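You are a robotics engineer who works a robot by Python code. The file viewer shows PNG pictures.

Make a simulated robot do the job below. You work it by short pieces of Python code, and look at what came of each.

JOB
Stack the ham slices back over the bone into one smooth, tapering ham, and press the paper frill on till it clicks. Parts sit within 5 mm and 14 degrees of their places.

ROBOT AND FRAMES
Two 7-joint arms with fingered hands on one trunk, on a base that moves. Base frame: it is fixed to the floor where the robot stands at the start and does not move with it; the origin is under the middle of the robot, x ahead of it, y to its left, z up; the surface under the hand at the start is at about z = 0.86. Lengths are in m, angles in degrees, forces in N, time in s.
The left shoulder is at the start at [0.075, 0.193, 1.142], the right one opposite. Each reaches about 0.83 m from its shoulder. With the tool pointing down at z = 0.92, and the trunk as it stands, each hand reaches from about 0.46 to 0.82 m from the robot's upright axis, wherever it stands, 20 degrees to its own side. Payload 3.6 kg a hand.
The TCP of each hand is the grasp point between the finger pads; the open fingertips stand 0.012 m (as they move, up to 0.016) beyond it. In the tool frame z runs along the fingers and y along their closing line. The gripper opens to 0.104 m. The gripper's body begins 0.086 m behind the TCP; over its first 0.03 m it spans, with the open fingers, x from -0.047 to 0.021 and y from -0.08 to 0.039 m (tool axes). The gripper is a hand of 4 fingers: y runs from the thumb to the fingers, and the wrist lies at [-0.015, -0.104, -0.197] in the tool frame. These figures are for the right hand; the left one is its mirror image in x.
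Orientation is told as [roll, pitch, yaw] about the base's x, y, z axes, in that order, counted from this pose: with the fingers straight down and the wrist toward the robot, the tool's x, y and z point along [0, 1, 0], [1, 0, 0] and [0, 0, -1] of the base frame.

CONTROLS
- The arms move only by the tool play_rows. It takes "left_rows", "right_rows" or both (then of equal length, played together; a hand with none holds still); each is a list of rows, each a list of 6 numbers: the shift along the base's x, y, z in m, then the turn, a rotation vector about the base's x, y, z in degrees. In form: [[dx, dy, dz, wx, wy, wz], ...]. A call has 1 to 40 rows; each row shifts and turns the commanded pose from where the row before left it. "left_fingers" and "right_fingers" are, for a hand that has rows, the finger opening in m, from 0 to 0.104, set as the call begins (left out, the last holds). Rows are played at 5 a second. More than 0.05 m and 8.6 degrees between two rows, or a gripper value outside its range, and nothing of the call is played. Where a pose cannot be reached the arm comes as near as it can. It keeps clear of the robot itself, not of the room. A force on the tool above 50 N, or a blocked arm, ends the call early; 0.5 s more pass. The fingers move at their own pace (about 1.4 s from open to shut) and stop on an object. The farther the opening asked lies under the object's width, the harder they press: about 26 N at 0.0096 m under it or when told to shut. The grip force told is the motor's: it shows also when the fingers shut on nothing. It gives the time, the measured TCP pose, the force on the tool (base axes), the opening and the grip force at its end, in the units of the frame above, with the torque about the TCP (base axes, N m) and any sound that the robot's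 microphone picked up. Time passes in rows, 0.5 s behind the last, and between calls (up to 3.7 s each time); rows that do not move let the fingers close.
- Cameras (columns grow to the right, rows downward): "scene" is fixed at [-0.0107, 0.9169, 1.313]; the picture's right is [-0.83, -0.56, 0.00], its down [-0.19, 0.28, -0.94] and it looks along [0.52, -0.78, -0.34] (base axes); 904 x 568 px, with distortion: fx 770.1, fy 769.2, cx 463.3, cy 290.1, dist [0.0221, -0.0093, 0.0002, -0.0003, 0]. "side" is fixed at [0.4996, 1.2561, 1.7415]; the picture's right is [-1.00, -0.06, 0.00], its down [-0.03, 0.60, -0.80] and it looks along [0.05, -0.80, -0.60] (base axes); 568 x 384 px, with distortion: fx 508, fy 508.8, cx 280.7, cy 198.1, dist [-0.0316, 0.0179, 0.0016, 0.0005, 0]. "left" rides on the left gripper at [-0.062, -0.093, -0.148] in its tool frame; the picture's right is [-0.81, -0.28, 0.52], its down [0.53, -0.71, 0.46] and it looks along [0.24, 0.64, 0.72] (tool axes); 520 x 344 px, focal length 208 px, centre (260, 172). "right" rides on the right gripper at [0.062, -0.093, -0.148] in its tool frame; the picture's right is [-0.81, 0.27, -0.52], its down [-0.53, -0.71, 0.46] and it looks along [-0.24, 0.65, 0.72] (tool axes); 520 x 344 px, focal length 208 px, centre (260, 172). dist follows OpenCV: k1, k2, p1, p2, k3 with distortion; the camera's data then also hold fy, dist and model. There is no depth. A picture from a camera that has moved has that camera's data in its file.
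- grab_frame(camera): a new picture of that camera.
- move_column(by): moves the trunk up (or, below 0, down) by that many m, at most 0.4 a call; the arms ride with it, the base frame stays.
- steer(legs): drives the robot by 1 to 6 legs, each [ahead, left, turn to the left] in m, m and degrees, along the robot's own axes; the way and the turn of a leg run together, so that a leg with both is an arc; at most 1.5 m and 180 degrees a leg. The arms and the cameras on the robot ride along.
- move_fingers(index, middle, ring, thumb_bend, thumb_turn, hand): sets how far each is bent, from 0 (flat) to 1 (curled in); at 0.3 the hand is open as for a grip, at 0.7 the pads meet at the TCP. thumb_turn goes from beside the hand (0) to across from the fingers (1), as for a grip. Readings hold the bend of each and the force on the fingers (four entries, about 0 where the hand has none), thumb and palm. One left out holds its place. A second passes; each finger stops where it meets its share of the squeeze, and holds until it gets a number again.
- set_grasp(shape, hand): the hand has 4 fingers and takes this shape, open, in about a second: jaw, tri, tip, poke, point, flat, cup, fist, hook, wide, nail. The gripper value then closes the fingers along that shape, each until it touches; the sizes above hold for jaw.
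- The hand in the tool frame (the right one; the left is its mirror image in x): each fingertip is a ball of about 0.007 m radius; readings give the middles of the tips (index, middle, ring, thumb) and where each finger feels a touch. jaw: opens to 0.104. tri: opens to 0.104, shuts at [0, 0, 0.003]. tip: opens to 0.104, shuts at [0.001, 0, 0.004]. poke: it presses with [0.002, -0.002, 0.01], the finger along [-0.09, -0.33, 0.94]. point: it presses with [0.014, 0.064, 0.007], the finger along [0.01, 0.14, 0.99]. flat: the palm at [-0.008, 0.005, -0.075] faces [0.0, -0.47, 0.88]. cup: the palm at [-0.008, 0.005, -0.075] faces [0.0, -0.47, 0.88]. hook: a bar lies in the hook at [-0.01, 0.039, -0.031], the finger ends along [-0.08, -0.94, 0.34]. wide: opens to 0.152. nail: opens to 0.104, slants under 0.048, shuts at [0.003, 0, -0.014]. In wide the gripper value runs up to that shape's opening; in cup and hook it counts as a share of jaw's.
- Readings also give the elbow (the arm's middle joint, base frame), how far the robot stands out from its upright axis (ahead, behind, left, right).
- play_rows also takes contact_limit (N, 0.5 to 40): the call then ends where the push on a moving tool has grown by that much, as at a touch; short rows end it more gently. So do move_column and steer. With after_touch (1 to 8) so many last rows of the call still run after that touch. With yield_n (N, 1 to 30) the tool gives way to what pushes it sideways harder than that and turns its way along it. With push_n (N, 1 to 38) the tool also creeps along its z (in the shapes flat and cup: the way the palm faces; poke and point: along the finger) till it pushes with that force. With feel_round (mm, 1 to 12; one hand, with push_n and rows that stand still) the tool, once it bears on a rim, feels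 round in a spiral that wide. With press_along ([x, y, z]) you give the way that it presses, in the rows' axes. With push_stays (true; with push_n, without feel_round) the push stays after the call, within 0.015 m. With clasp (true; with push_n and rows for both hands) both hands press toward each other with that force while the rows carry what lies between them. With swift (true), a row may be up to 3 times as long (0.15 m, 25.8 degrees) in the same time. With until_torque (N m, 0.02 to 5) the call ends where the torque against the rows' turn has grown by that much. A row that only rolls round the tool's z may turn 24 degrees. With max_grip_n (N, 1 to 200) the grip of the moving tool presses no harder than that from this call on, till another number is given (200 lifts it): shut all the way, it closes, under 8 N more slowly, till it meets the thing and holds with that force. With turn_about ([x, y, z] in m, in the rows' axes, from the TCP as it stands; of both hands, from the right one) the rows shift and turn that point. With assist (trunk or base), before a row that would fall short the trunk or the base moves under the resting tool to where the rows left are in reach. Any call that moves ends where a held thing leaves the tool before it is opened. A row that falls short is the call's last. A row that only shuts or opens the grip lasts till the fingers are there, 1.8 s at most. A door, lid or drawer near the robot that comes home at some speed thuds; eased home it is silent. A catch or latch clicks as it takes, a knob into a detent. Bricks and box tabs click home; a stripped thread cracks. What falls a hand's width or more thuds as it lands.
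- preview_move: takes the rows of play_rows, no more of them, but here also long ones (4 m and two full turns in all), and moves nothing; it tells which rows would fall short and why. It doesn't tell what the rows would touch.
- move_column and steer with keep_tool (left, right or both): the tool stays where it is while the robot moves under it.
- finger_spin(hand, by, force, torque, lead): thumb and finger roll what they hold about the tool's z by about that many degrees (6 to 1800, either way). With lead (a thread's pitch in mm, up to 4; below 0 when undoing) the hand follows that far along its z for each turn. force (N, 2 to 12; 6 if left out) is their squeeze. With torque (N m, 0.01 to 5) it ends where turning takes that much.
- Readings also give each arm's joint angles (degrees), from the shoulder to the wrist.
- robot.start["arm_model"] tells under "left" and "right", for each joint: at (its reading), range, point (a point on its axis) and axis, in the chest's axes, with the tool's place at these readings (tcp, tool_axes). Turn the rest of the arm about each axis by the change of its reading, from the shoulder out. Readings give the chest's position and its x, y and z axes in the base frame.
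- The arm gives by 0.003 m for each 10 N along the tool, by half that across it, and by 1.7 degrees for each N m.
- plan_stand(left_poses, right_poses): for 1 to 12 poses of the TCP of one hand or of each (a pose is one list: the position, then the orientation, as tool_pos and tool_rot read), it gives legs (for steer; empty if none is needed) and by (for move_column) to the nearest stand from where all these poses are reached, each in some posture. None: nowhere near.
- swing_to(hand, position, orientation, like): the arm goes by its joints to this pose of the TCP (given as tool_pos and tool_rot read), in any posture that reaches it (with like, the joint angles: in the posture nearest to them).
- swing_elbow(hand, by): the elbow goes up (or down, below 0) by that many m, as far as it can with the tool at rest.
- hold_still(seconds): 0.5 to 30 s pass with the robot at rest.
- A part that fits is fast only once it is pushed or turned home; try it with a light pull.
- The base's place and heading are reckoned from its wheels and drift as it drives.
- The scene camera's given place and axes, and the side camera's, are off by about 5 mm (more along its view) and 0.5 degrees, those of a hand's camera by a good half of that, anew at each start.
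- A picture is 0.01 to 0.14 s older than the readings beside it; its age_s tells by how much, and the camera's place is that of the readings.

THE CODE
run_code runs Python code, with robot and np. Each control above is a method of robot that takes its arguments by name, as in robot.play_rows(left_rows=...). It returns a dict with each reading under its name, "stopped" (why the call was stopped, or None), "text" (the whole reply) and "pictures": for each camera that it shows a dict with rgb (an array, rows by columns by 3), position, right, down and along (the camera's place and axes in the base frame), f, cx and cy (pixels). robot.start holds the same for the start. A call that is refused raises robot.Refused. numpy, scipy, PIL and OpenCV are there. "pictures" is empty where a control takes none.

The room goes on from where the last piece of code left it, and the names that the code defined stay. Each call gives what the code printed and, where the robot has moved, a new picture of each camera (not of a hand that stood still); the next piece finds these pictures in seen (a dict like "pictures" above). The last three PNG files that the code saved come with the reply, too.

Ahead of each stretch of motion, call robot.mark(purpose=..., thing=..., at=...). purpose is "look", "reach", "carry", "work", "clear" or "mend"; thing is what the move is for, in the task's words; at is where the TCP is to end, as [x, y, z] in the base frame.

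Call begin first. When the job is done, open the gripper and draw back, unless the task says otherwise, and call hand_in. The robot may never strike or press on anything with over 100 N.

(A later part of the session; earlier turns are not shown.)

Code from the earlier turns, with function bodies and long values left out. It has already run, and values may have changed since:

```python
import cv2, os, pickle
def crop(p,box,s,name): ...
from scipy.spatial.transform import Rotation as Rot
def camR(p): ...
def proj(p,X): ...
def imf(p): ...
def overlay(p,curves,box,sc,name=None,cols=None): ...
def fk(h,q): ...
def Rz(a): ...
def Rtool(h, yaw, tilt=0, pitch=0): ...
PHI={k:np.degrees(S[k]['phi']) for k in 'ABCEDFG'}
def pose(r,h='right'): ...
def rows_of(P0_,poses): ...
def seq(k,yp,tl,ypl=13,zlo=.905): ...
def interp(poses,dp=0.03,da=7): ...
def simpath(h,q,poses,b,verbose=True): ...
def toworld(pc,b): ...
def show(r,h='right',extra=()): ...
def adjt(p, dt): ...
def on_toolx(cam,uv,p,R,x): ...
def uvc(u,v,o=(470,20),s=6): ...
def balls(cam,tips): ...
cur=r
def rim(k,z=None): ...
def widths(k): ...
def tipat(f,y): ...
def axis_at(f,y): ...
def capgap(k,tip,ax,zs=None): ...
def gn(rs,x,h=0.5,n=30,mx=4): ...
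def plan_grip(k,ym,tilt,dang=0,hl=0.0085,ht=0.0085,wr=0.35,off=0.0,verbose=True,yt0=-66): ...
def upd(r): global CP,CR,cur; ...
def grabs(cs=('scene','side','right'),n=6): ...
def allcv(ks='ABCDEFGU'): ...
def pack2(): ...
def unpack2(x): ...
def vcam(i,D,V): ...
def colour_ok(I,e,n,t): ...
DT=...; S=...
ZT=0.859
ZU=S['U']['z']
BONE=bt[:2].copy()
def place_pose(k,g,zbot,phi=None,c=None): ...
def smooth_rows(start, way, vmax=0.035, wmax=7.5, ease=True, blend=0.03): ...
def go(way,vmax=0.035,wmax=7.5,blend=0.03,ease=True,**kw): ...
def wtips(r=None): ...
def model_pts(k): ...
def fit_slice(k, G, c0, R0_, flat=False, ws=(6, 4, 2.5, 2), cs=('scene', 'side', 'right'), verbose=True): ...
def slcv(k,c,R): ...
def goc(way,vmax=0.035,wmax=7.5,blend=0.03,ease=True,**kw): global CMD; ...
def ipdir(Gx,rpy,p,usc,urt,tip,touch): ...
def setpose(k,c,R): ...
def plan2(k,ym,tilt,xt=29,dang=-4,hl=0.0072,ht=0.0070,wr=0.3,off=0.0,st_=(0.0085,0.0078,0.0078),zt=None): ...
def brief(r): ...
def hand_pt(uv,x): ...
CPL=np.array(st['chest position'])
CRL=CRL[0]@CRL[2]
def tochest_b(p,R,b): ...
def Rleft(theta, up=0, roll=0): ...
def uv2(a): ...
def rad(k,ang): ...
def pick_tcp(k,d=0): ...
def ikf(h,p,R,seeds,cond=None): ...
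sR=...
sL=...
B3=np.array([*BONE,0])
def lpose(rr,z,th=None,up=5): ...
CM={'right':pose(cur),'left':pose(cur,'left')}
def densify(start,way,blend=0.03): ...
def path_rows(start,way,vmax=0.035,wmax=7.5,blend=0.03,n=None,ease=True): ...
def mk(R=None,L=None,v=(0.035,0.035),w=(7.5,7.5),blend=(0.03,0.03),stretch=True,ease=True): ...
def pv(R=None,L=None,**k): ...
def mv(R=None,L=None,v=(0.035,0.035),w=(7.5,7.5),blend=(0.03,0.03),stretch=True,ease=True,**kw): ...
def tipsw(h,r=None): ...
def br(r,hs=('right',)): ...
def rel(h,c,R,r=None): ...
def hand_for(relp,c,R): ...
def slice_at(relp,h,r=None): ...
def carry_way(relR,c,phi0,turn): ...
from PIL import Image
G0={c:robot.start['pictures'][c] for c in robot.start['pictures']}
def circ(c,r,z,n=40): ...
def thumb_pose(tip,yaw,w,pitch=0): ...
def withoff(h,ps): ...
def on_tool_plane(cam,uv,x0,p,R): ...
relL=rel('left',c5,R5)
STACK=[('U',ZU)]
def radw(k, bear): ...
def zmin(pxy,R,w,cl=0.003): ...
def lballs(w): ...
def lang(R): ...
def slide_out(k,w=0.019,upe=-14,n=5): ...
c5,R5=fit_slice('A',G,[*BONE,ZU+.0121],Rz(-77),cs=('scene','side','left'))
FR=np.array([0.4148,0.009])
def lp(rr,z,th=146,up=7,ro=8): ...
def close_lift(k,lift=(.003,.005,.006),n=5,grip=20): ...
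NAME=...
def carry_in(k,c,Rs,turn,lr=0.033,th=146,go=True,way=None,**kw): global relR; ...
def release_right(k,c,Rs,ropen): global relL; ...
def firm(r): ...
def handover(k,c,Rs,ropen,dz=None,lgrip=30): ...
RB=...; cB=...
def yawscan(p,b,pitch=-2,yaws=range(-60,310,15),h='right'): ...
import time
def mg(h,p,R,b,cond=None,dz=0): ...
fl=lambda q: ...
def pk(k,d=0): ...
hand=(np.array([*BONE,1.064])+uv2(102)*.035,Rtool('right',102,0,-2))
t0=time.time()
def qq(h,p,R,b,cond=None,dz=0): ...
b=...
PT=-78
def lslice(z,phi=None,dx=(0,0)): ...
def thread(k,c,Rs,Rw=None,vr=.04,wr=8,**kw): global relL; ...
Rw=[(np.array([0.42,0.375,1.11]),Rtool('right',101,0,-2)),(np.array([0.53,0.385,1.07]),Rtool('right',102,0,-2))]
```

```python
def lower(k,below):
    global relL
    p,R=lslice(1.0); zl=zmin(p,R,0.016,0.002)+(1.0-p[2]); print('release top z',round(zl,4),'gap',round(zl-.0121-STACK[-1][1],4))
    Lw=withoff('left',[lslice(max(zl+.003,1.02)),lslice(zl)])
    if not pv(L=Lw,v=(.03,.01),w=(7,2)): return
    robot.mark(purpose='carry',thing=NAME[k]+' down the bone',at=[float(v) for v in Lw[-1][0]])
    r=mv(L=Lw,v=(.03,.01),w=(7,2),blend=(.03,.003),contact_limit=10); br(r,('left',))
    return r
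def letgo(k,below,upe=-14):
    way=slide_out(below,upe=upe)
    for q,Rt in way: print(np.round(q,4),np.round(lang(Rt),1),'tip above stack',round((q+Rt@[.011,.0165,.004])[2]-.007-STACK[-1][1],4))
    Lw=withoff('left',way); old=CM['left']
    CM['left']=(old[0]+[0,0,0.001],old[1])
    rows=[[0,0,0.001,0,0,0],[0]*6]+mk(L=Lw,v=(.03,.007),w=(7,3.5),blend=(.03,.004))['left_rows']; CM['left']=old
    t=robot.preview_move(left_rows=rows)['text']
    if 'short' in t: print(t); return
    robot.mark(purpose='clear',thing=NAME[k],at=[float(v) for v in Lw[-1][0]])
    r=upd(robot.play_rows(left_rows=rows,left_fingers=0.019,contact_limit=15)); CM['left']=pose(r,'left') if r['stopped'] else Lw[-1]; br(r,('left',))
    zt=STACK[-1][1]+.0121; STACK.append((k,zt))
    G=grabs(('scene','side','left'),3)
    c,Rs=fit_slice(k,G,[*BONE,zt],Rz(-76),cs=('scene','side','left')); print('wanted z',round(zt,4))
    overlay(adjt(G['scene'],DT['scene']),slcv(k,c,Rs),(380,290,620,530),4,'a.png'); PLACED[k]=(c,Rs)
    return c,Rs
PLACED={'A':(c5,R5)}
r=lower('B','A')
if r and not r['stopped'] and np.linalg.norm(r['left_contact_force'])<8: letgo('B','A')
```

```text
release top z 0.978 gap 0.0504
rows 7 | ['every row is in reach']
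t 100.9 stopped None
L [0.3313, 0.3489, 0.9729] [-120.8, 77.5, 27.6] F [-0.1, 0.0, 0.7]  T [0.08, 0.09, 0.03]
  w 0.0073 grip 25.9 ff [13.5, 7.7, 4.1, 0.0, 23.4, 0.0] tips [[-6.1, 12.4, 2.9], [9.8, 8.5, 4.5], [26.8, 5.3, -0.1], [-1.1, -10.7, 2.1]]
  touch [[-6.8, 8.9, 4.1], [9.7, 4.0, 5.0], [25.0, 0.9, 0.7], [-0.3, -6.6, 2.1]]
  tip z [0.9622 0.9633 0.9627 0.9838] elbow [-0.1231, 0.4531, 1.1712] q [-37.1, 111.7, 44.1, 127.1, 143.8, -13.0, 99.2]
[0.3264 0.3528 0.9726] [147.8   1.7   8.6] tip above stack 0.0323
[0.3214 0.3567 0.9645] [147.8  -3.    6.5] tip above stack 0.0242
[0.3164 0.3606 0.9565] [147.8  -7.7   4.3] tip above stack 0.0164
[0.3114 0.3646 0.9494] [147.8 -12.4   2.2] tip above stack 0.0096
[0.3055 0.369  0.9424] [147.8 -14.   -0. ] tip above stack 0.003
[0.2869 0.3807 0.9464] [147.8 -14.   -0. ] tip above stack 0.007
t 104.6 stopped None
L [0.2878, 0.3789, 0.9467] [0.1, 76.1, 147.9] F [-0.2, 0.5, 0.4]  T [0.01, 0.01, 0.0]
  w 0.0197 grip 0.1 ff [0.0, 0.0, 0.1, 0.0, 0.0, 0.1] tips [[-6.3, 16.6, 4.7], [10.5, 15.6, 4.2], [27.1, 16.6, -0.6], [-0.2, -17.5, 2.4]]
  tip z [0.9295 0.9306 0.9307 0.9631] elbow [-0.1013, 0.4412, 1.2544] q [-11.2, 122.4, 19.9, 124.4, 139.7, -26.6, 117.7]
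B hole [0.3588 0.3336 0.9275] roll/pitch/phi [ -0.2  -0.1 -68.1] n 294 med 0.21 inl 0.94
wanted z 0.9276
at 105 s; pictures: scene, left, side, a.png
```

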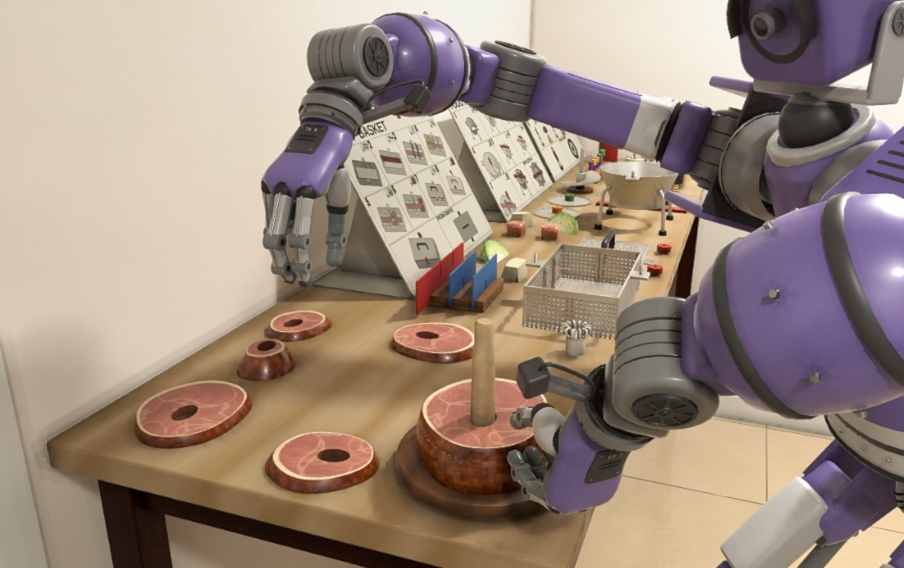

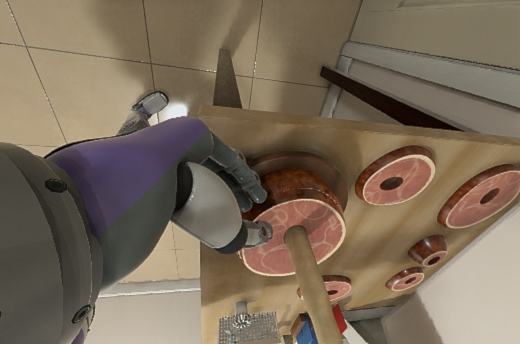

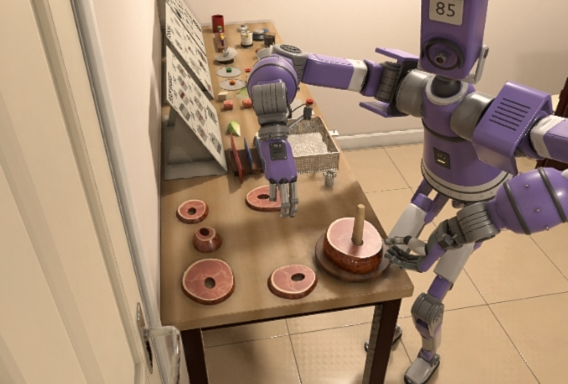

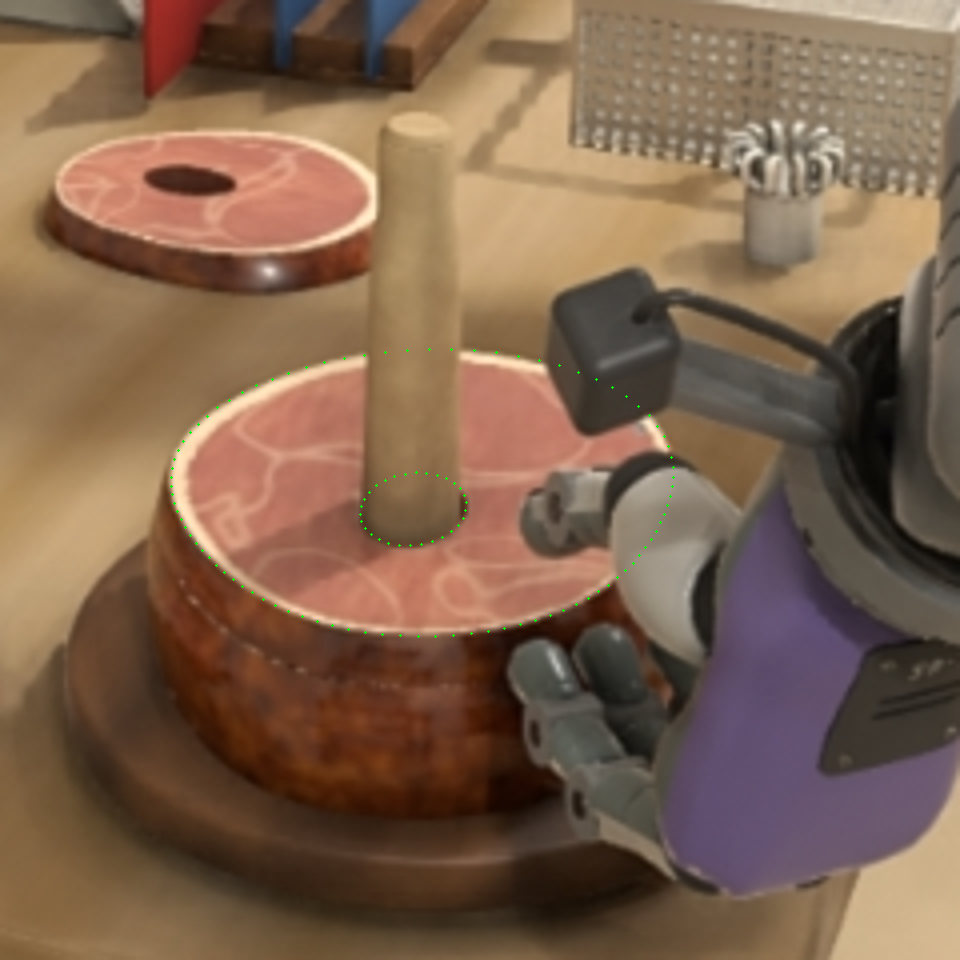

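```python
G=grabs(('scene','side','left','right'),6)
for cs in (('scene',),('left',),('right',),('scene','side','left','right')):
    fit_slice('B',G,*PLACED['B'],flat=True,cs=cs)
def topview(cam,z,c=None,half=.11,n=440,key=None):
    c=BONE if c is None else c
    xs=np.linspace(-half,half,n); X,Y=np.meshgrid(xs,-xs); P=np.stack([X+c[0],Y+c[1],np.full_like(X,z)],-1)
    uv=proj(cam,P).astype(np.float32); return cv2.remap(imf(cam),uv[...,0],uv[...,1],cv2.INTER_CUBIC).clip(0,255).astype(np.uint8)
tU=topview(adjt(G0['scene'],DT['scene']),ZU); tB=topview(adjt(G['scene'],DT['scene']),.9276); tB2=topview(adjt(G['left'],DT['left']),.9276)
Image.fromarray(np.hstack([tU,tB,tB2])).resize((1760,587)).save('a.png')
crop(G['right'],(0,100,220,344),4,'b.png')
```

```text
B hole [0.3587 0.3336 0.9275] roll/pitch/phi [ -0.2  -0.1 -68. ] n 90 med 0.2 inl 0.98
B hole [0.3588 0.3335 0.9275] roll/pitch/phi [ -0.2  -0.2 -68.9] n 101 med 0.43 inl 0.86
B hole [0.3592 0.3334 0.9275] roll/pitch/phi [ -0.2  -0.1 -68.7] n 72 med 0.27 inl 0.97
B hole [0.3589 0.3335 0.9275] roll/pitch/phi [ -0.2  -0.1 -68.3] n 367 med 0.21 inl 0.94
at 105 s; pictures: a.png, b.png
```

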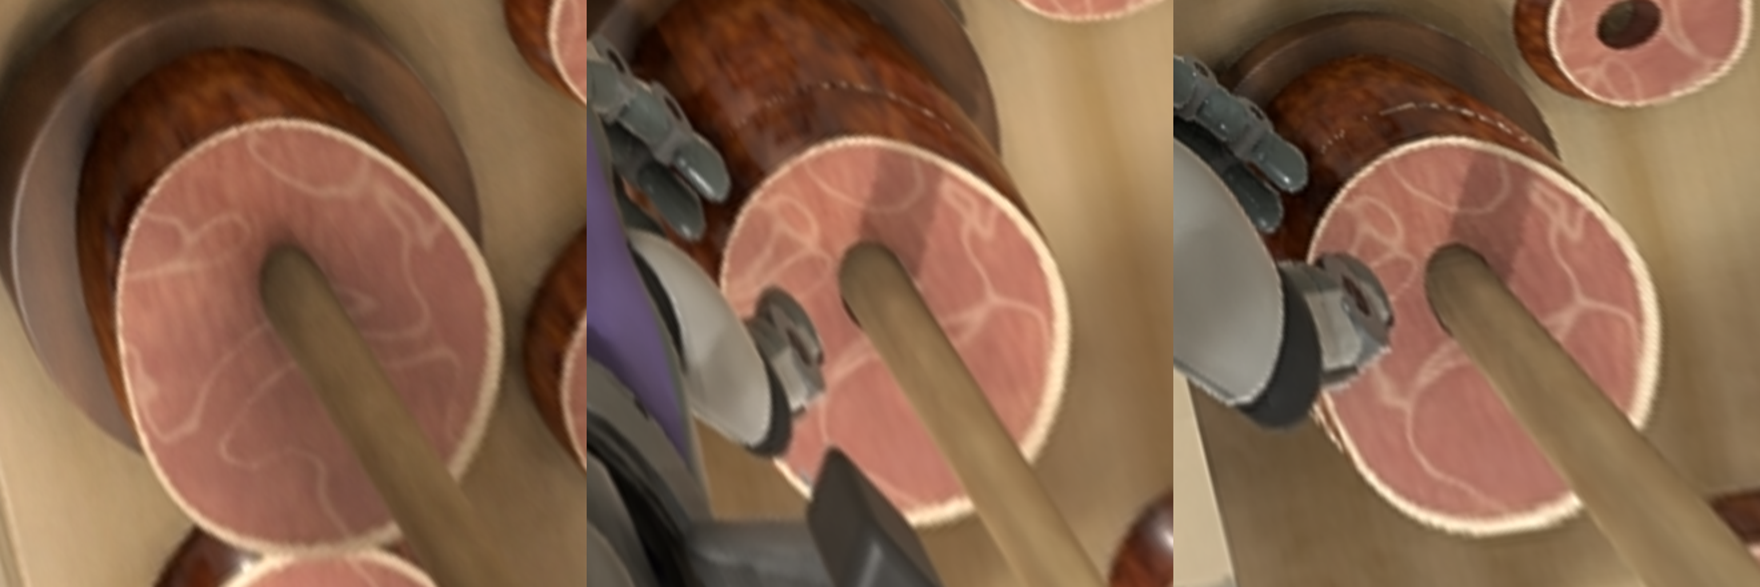

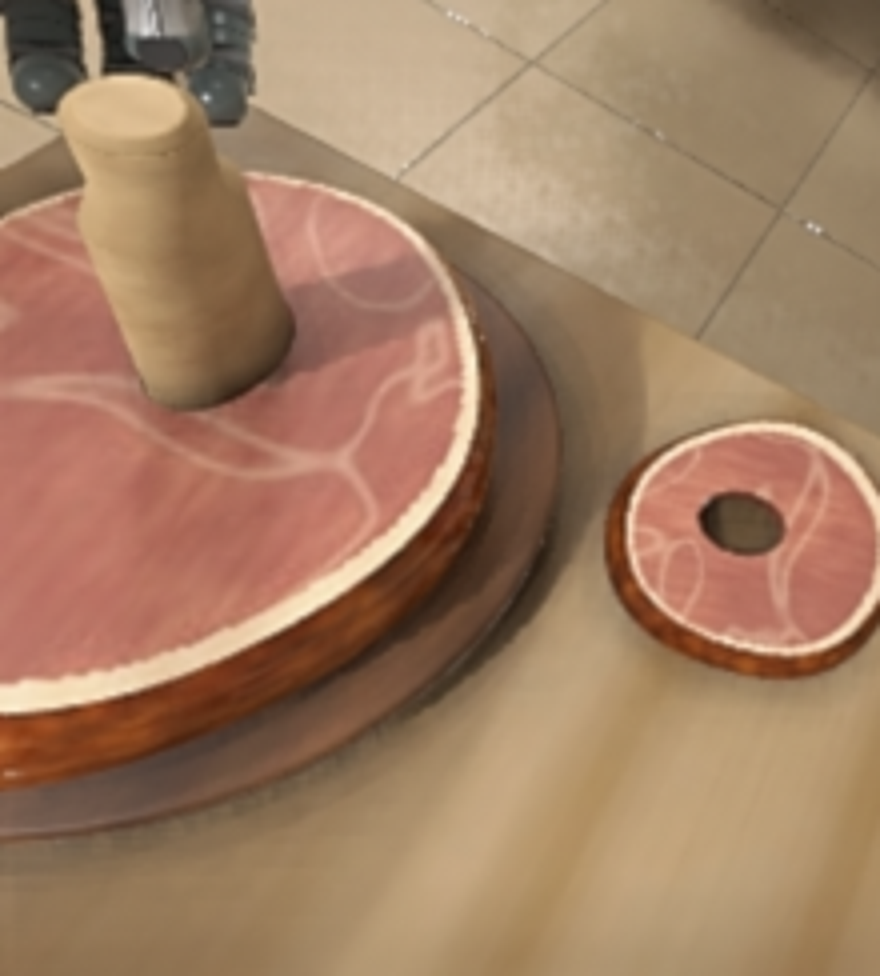

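```python
Gpre=G
robot.mark(purpose='reach',thing='third ham slice (step to reach it)',at=[float(v) for v in CM['right'][0]])
r=upd(robot.steer(legs=[[0.0212,-0.009,21]],keep_tool='both')); br(r,('right','left')); print(r['robot x, y, heading'],r['chest position'],r['stands out'])
print(CM['right'][0],CM['left'][0])
G=grabs(('scene','side','left','right'),5)
print({c:np.round(G[c]['position'],4) for c in G})
for cs in (('scene',),('left',),('right',)):
    fit_slice('B',G,*PLACED['B'],flat=True,cs=cs,ws=(10,6,4,2.5,2))
for k in 'CD':
  for cs in (('scene',),('left',),('right',)):
    for g in (Gpre,G): fit_slice(k,g,[*S[k]['c'],S[k]['z']],Rz(PHI[k]),flat=True,cs=cs,ws=(8,6,4,2.5,2))
```

```text
t 108.3 stopped None
R [0.5338, 0.3837, 1.0712] [-0.2, -2.5, 102.2] F [-0.2, 0.6, 0.2]  T [-0.01, -0.04, 0.01]
  w 0.0508 grip 0.0 ff [0.1, 0.0, 0.0, 0.1, 0.0, 0.0] tips [[9.1, 32.9, 4.4], [-9.1, 32.7, 4.6], [-25.3, -7.6, -55.6], [0.2, -34.2, 3.4]]
  tip z [1.0682 1.0681 1.1265 1.0663] elbow [0.6089, -0.0051, 1.2019] q [146.5, 66.3, -100.7, 102.4, 102.8, -61.4, 0.4]
L [0.2925, 0.3789, 0.9463] [1.5, 76.2, 148.9] F [0.0, 0.8, 0.7]  T [0.01, -0.01, -0.01]
  w 0.0205 grip 0.1 ff [0.0, 0.0, 0.0, 0.0, 0.1, 0.0] tips [[-5.8, 16.0, 4.1], [10.5, 15.6, 4.2], [27.1, 16.6, -0.6], [-0.2, -17.5, 2.4]]
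  tip z [0.9297 0.9302 0.9305 0.9627] elbow [-0.0975, 0.4269, 1.2495] q [-31.7, 145.7, 45.0, 113.1, 147.7, -29.9, 112.6]
[0.0919, -0.0119, 66.2] [0.1154, 0.0415, 1.1495] [0.603, 0.266, 0.427, 0.535]
[0.53  0.385 1.07 ] [0.29   0.3826 0.9454]
{'scene': array([-0.0107,  0.9169,  1.313 ]), 'side': array([0.4996, 1.2561, 1.7415]), 'left': array([0.2221, 0.4975, 1.0717]), 'right': array([0.4933, 0.2748, 1.2149])}
B hole [0.3587 0.3336 0.9275] roll/pitch/phi [ -0.2  -0.1 -67.9] n 88 med 0.2 inl 0.98
B hole [0.3585 0.3347 0.9275] roll/pitch/phi [ -0.2  -0.2 -67.5] n 94 med 0.34 inl 0.93
B hole [0.3582 0.3351 0.9275] roll/pitch/phi [ -0.2  -0.1 -68.7] n 73 med 0.2 inl 0.99
C hole [0.7032 0.439  0.8712] roll/pitch/phi [ -0.    0.  -68.4] n 123 med 0.12 inl 1.0
C hole [0.7032 0.439  0.8712] roll/pitch/phi [ -0.    0.  -68.4] n 123 med 0.11 inl 1.0
C hole [0.7058 0.4416 0.8712] roll/pitch/phi [  0.5  -0.2 -69.6] n 101 med 0.1 inl 0.99
C hole [0.705  0.4437 0.8712] roll/pitch/phi [  0.5  -0.2 -69.3] n 97 med 0.1 inl 0.99
C hole [0.7035 0.4398 0.8712] roll/pitch/phi [  0.    0.  -69.5] n 101 med 0.1 inl 0.93
C hole [0.7017 0.4418 0.8712] roll/pitch/phi [  0.    0.  -69.1] n 96 med 0.12 inl 0.97
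D hole [0.498  0.4083 0.8712] roll/pitch/phi [ 0.   0.  23.7] n 122 med 0.2 inl 1.0
D hole [0.498  0.4083 0.8712] roll/pitch/phi [ 0.   0.  23.6] n 122 med 0.2 inl 1.0
D hole [0.4982 0.4094 0.8712] roll/pitch/phi [-0.  -0.  25.3] n 123 med 0.18 inl 1.0
D hole [0.4978 0.411  0.8712] roll/pitch/phi [-0.  -0.  24.7] n 123 med 0.19 inl 1.0
D hole [0.4981 0.4083 0.8712] roll/pitch/phi [-0.  -0.  23.6] n 123 med 0.12 inl 1.0
D hole [0.4966 0.4102 0.8712] roll/pitch/phi [-0.  -0.  23.8] n 123 med 0.11 inl 1.0
at 108 s; pictures: scene, right, left, side
```

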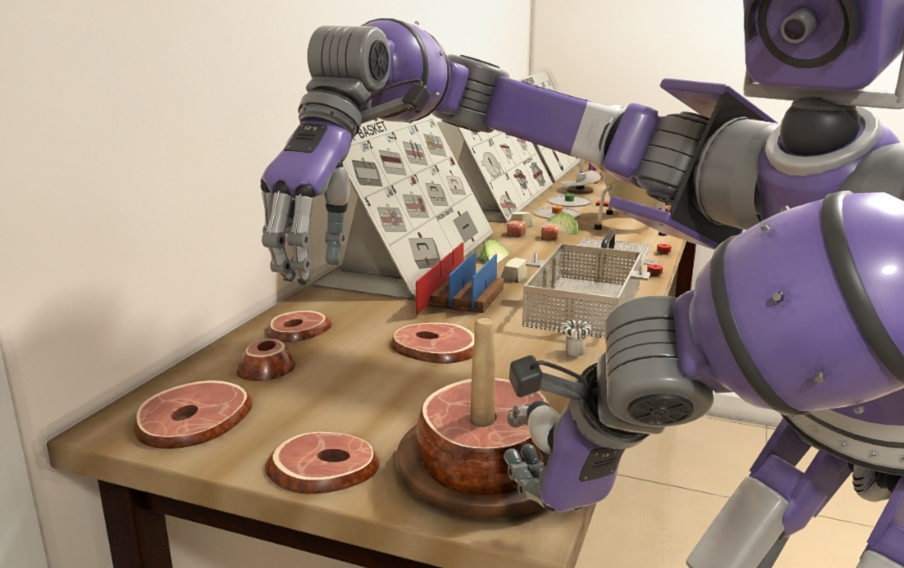

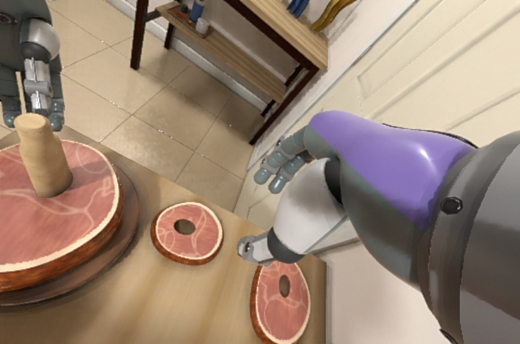

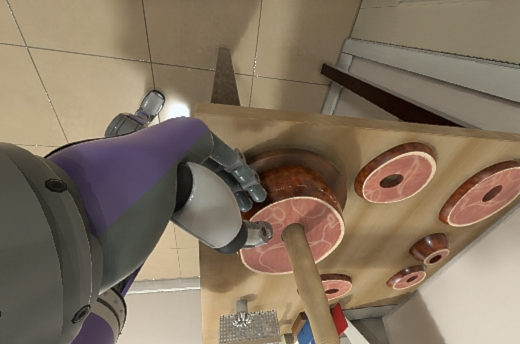

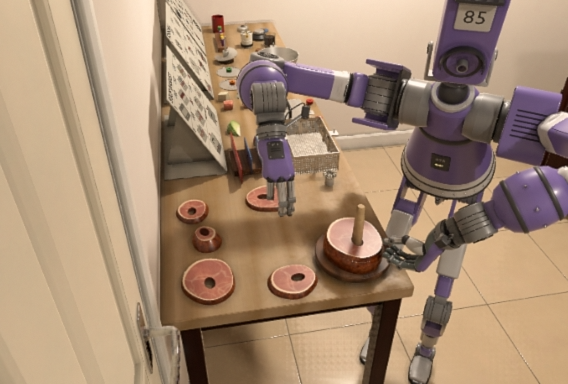

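```python
def shift_world(d):
    global BONE,B3,FR
    d=np.array(d,float); d3=np.r_[d,0]
    BONE=BONE+d; B3=B3+d3; FR=FR+d
    for k in S: S[k]['c']=np.array(S[k]['c'])+d
    for k in PLACED: PLACED[k]=(PLACED[k][0]+d3,PLACED[k][1])
    for c in ('scene','side'):
        p0=adjt(G[c],DT[c])['position']; e=np.zeros(len(DT[c])); e[:3]=camR(G[c])@d3
        p1=adjt(G[c],DT[c]+e)['position']; s=np.linalg.norm(d3)/np.linalg.norm(p1-p0)
        DT[c]=DT[c]+e*s; print(c,adjt(G[c],DT[c])['position']-p0)
shift_world([-0.0008,0.0016])
CM['right']=pose(cur,'right'); CM['left']=pose(cur,'left')
def hover_way(k,d=0,h=0.030):
    P,u=pick_tcp(k,d); R=Rtool('right',u,0,-2.2); return [(P+[0,0,h+.04],R),(P+[0,0,h],R)]
Rw=hover_way('C',-3); Rw[0]=(Rw[0][0]+[-.02,-.01,.01],Rw[0][1])
Lw=[(CM['left'][0]+uv2(148)*.02+[0,0,.03],Rleft(148,-8,2)),lp(.11,1.053,148,7,9)]
pv(R=Rw,L=Lw,v=(.035,.03),w=(7,6),blend=(.04,.02))
P,u=pick_tcp('C',-3); pv(R=Rw+[(P,Rw[-1][1])],v=(.035,.03),w=(7,6),blend=(.04,.02))
```

```text
scene [-0.0008  0.0016  0.    ]
side [-0.0008  0.0016  0.    ]
rows 9 | ['every row is in reach']
rows 10 | ['every row is in reach']
at 108 s; pictures: scene, side
```

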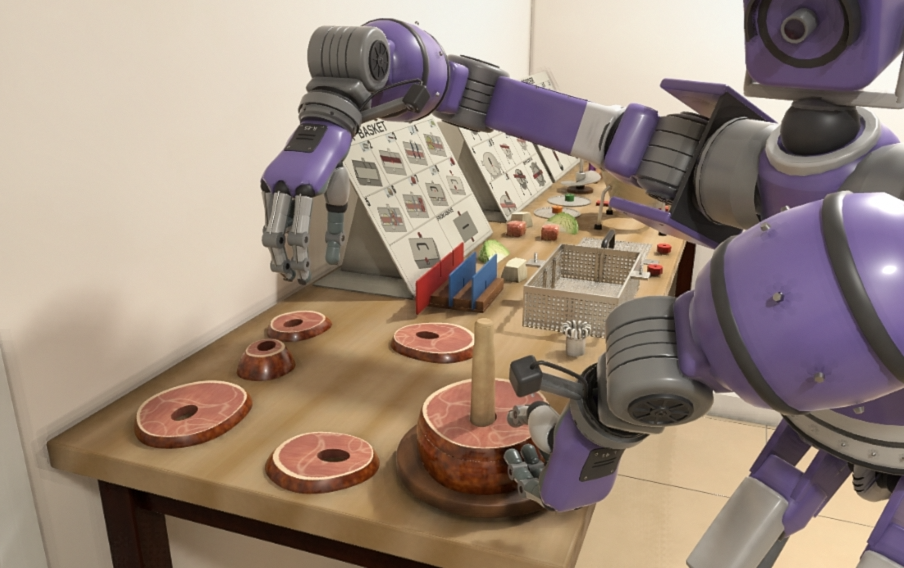

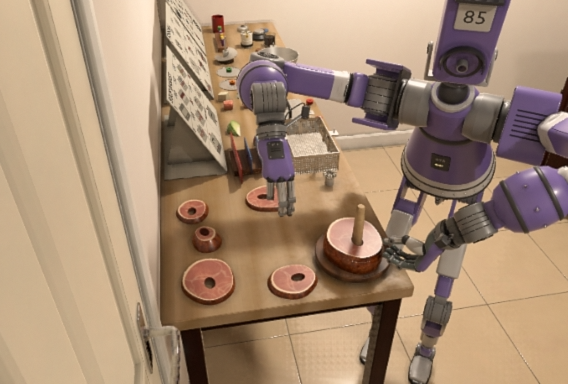

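```python
robot.mark(purpose='reach',thing=NAME['C'],at=[float(v) for v in Rw[-1][0]])
r=mv(R=Rw,L=Lw,v=(.035,.03),w=(7,6),blend=(.04,.02),left_fingers=0.034); br(r,('right','left'))
def look_table(k):
    G=grabs(('scene','side','right'),3)
    c,Rs=fit_slice(k,G,[*S[k]['c'],S[k]['z']],Rz(PHI[k]),flat=True,cs=('right',)); print('was',S[k]['c'],PHI[k])
    fit_slice(k,G,c,Rs,cs=('right',))
    overlay(adjt(G['right'],DT['right']),slcv(k,c,Rs),(0,0,520,344),2,'b.png'); setpose(k,c,Rs); return G
G=look_table('C'); print(CM['right'][0]-pose(cur,'right')[0])
```

```text
t 110.4 stopped None
R [0.6916, 0.4737, 0.8984] [0.4, -2.4, 107.6] F [0.5, 1.0, 0.2]  T [-0.01, 0.0, -0.03]
  w 0.0508 grip 0.1 ff [0.1, 0.0, 0.0, 0.0, 0.0, 0.2] tips [[9.1, 32.9, 4.4], [-9.1, 32.7, 4.6], [-25.3, -7.6, -55.6], [0.2, -34.2, 3.4]]
  tip z [0.8954 0.8951 0.9535 0.8936] elbow [0.5653, 0.1398, 1.1188] q [115.2, 40.5, -90.1, 33.2, 123.9, -61.2, -58.7]
L [0.2651, 0.3913, 1.0538] [-126.7, 78.8, 21.5] F [0.9, 0.6, 0.1]  T [-0.01, -0.01, -0.05]
  w 0.0343 grip 0.0 ff [0.0, 0.0, 0.1, 0.0, 0.0, 0.0] tips [[-7.0, 23.9, 3.8], [10.9, 23.6, 3.3], [27.0, 25.0, 0.1], [-0.4, -25.0, 4.0]]
  tip z [1.0319 1.0293 1.0251 1.0789] elbow [-0.2018, 0.4054, 1.1858] q [-42.6, 123.3, 67.3, 116.8, 149.6, -36.9, 102.0]
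C hole [0.7018 0.4412 0.8712] roll/pitch/phi [ -0.    0.  -68.2] n 89 med 0.27 inl 0.89
was [0.7025 0.4408] -69.10520218288488
C hole [0.7018 0.442  0.8693] roll/pitch/phi [  0.5   1.  -68.2] n 86 med 0.19 inl 0.97
[0.0001 0.0006 0.0026]
at 110 s; pictures: scene, right, left, side, b.png
```

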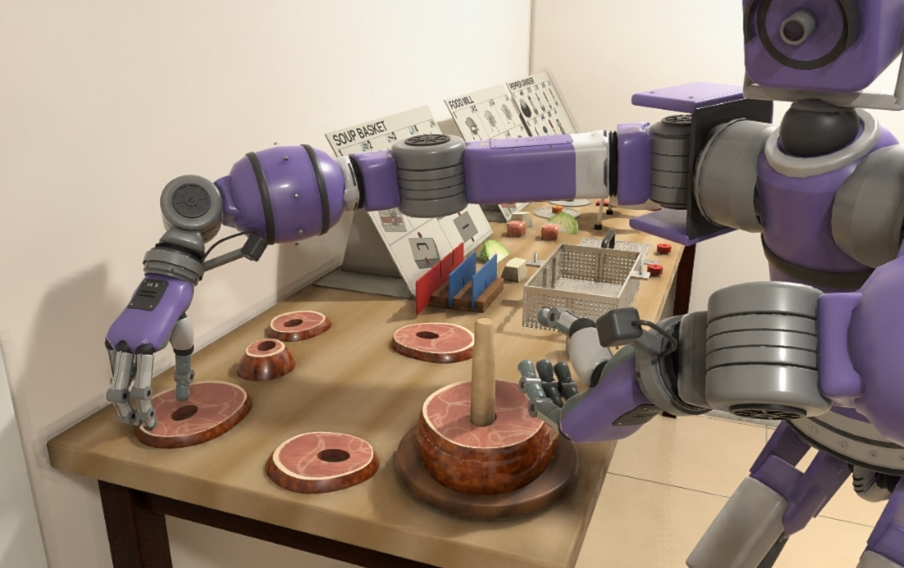

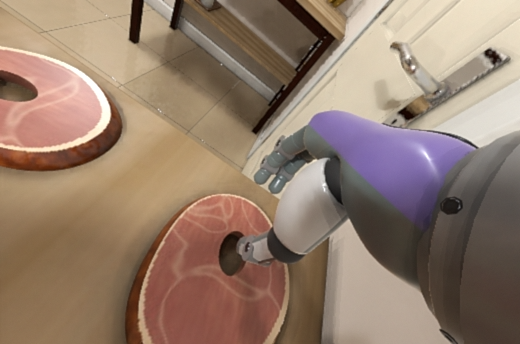

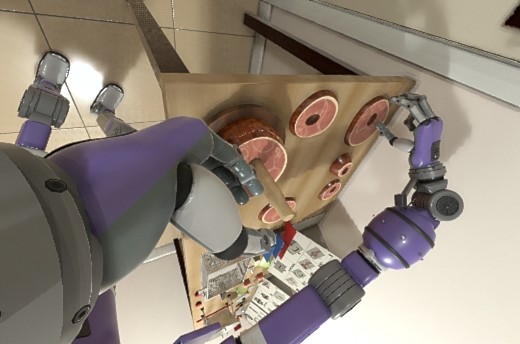

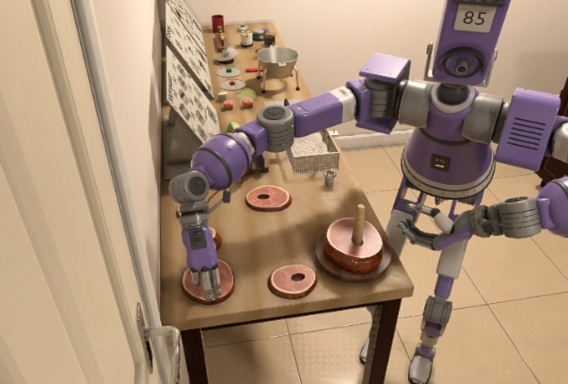

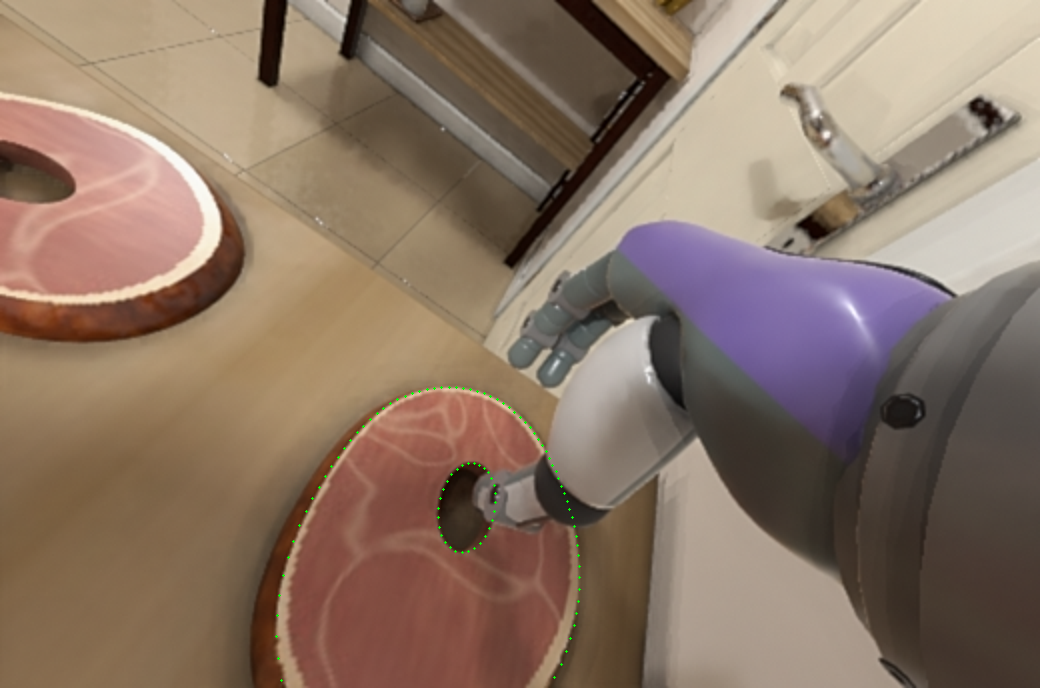

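```python
def descend(k,pitch,w,d=0,ztgt=0.8705,lim=3,dr=0.0):
    P,u=pick_tcp(k,d); R=Rtool('right',u,0,pitch); P=P+uv2(u)*dr
    P[2]=ZT+.0005+.0108*np.cos(np.radians(pitch))-(w/2+.013)*np.sin(np.radians(pitch))-.0022
    Rw=withoff('right',[(P+[0,0,.014],R),(P+[0,0,.005],R),(P,R)])
    rows=mk(R=Rw[:2],v=(.005,.03),w=(2.5,6),blend=(.002,.02),ease=False)['right_rows']+rows_of(Rw[1],[(Rw[1][0]+(Rw[2][0]-Rw[1][0])*t,Rw[2][1]) for t in (.4,.7,1)])
    robot.mark(purpose='reach',thing=NAME[k],at=[float(v) for v in P])
    off=CM['right'][0]-pose(cur,'right')[0]
    r=upd(robot.play_rows(right_rows=rows,right_fingers=w,contact_limit=lim)); CM['right']=(pose(r,'right')[0]+off,Rw[2][1]) if r['stopped'] else Rw[2]
    print('target',P); br(r); return r
r=descend('C',-5.5,0.044,d=-2)
```

```text
target [0.6898 0.4744 0.8714]
t 112.4 stopped None
R [0.69, 0.476, 0.875] [-0.4, -5.3, 110.0] F [-0.4, 0.7, 1.8]  T [-0.07, -0.01, -0.02]
  w 0.0442 grip 0.1 ff [0.0, 0.0, 0.1, 0.0, 2.0, 0.0] tips [[8.9, 28.8, 4.1], [-9.7, 28.5, 4.6], [-25.5, -6.9, -56.7], [-0.2, -29.0, 2.2]]
  touch [None, None, None, [4.4, -33.5, 11.4]]
  tip z [0.8735 0.8731 0.931  0.8701] elbow [0.564, 0.1451, 1.0975] q [110.9, 39.5, -86.1, 30.1, 126.5, -60.3, -66.2]
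at 112 s; pictures: scene, right, side
```

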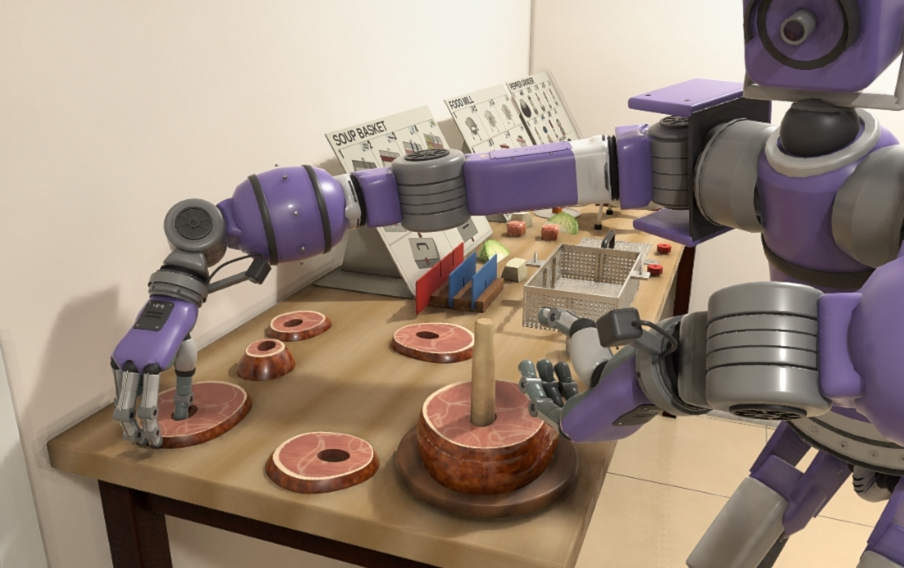

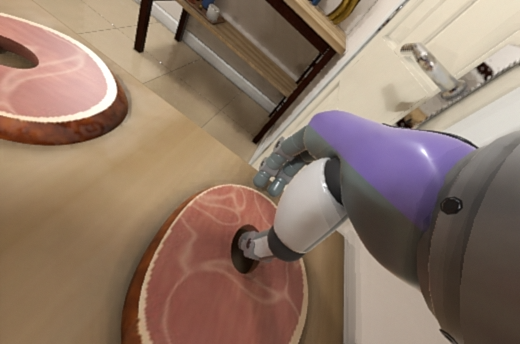

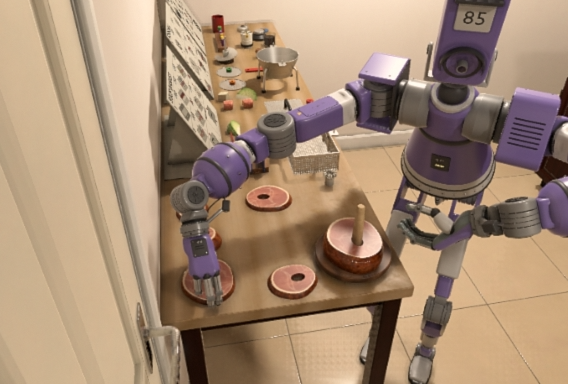

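```python
cC,RC_,G=close_lift('C',grip=16)
```

```text
t 115.4 stopped None
R [0.6914, 0.4768, 0.8882] [-0.3, -5.4, 109.9] F [-0.6, 0.0, -0.9]  T [0.05, 0.07, 0.0]
  w 0.0256 grip 16.5 ff [7.3, 5.9, 0.0, 0.0, 14.0, 0.0] tips [[9.4, 19.7, 5.1], [-9.2, 19.8, 3.8], [-25.1, -4.3, -65.5], [-0.9, -22.9, 2.7]]
  touch [[7.7, 15.8, 6.1], [-5.9, 16.7, 9.5], None, [-2.1, -18.5, 2.5]]
  tip z [0.8849 0.8863 0.9531 0.8834] elbow [0.5625, 0.1411, 1.1076] q [113.4, 40.1, -90.7, 31.0, 129.9, -60.2, -65.8]
C hole [0.7053 0.4419 0.8839] roll/pitch/phi [  1.9  -0.1 -66. ] n 77 med 0.22 inl 0.87
at 115 s; pictures: scene, right, side, b.png
```

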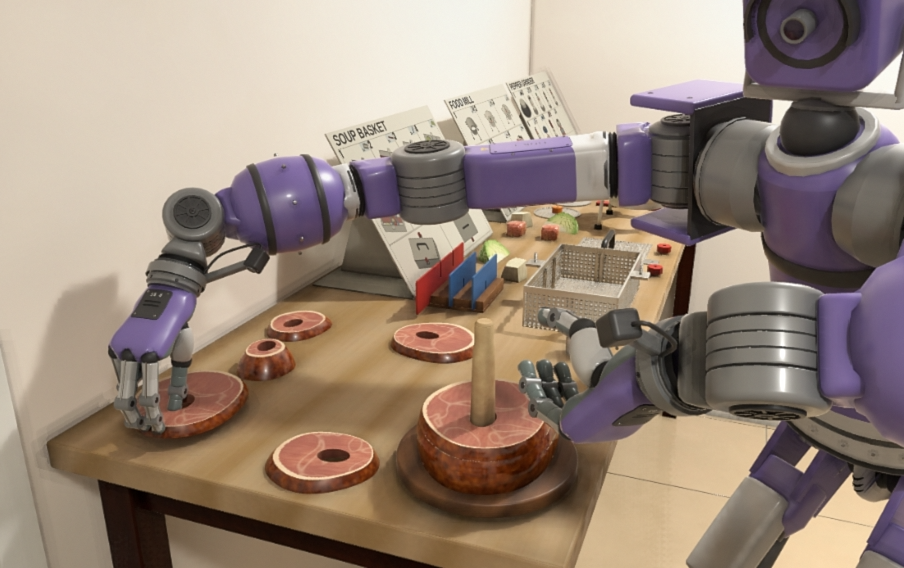

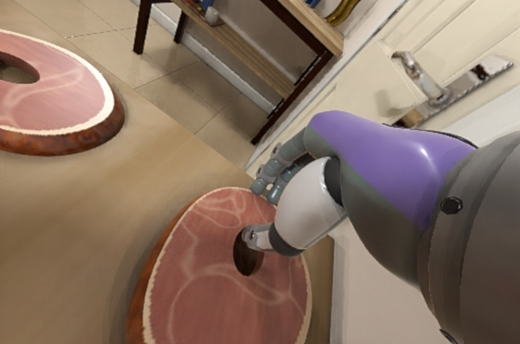

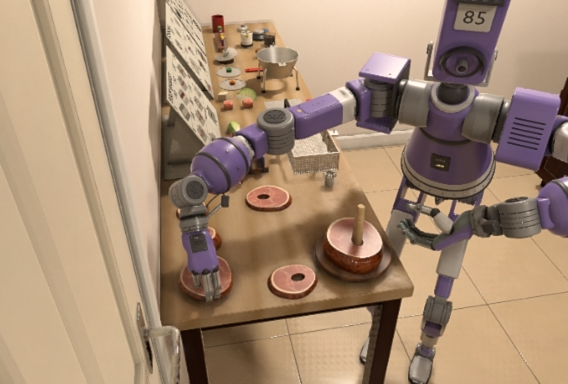

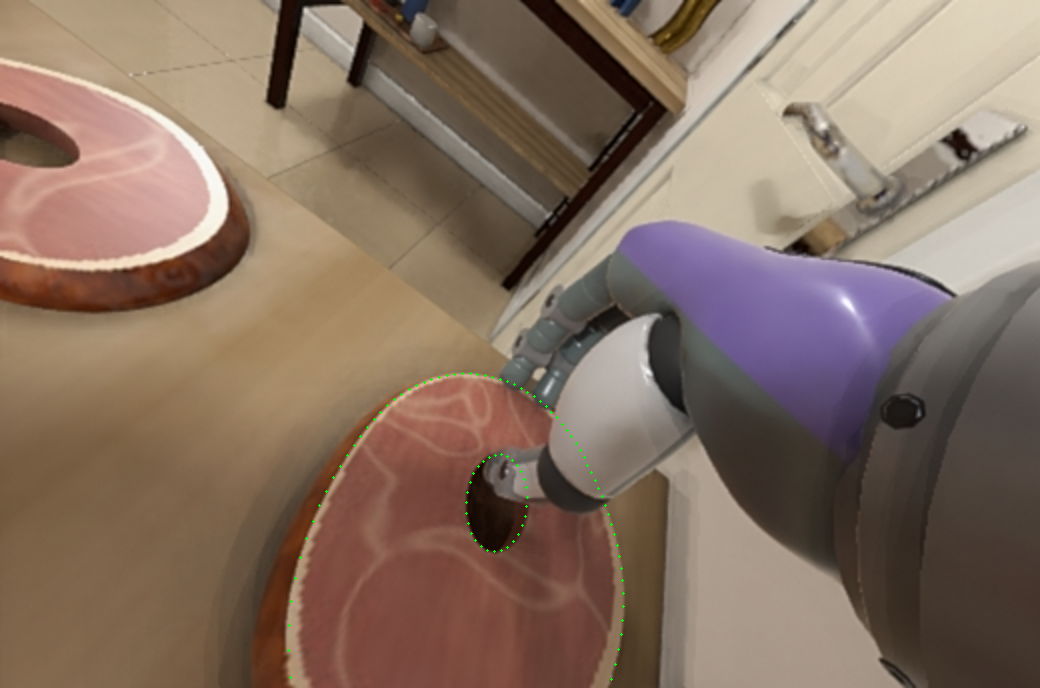

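```python
G2=grabs(('scene','side','right'),4)
c2,R2=fit_slice('C',G2,cC,RC_,cs=('right',)); c2s,R2s=fit_slice('C',G2,cC,RC_,cs=('scene','side')); c2a,R2a=fit_slice('C',G2,cC,RC_)
print(np.abs(G2['right']['rgbf']-G['right']['rgbf'])[180:,130:320].mean())
crop(G2['scene'],(100,350,260,460),7,'a.png'); crop(G2['right'],(220,150,320,240),9,'b.png')
```

```text
C hole [0.7053 0.4419 0.8839] roll/pitch/phi [  1.9  -0.1 -66.1] n 77 med 0.23 inl 0.9
C hole [0.7054 0.4411 0.8842] roll/pitch/phi [  1.3  -0.6 -66.9] n 143 med 0.19 inl 0.93
C hole [0.7053 0.4416 0.8844] roll/pitch/phi [  1.6  -0.5 -66.9] n 218 med 0.21 inl 0.94
2.883582
at 115 s; pictures: a.png, b.png
```

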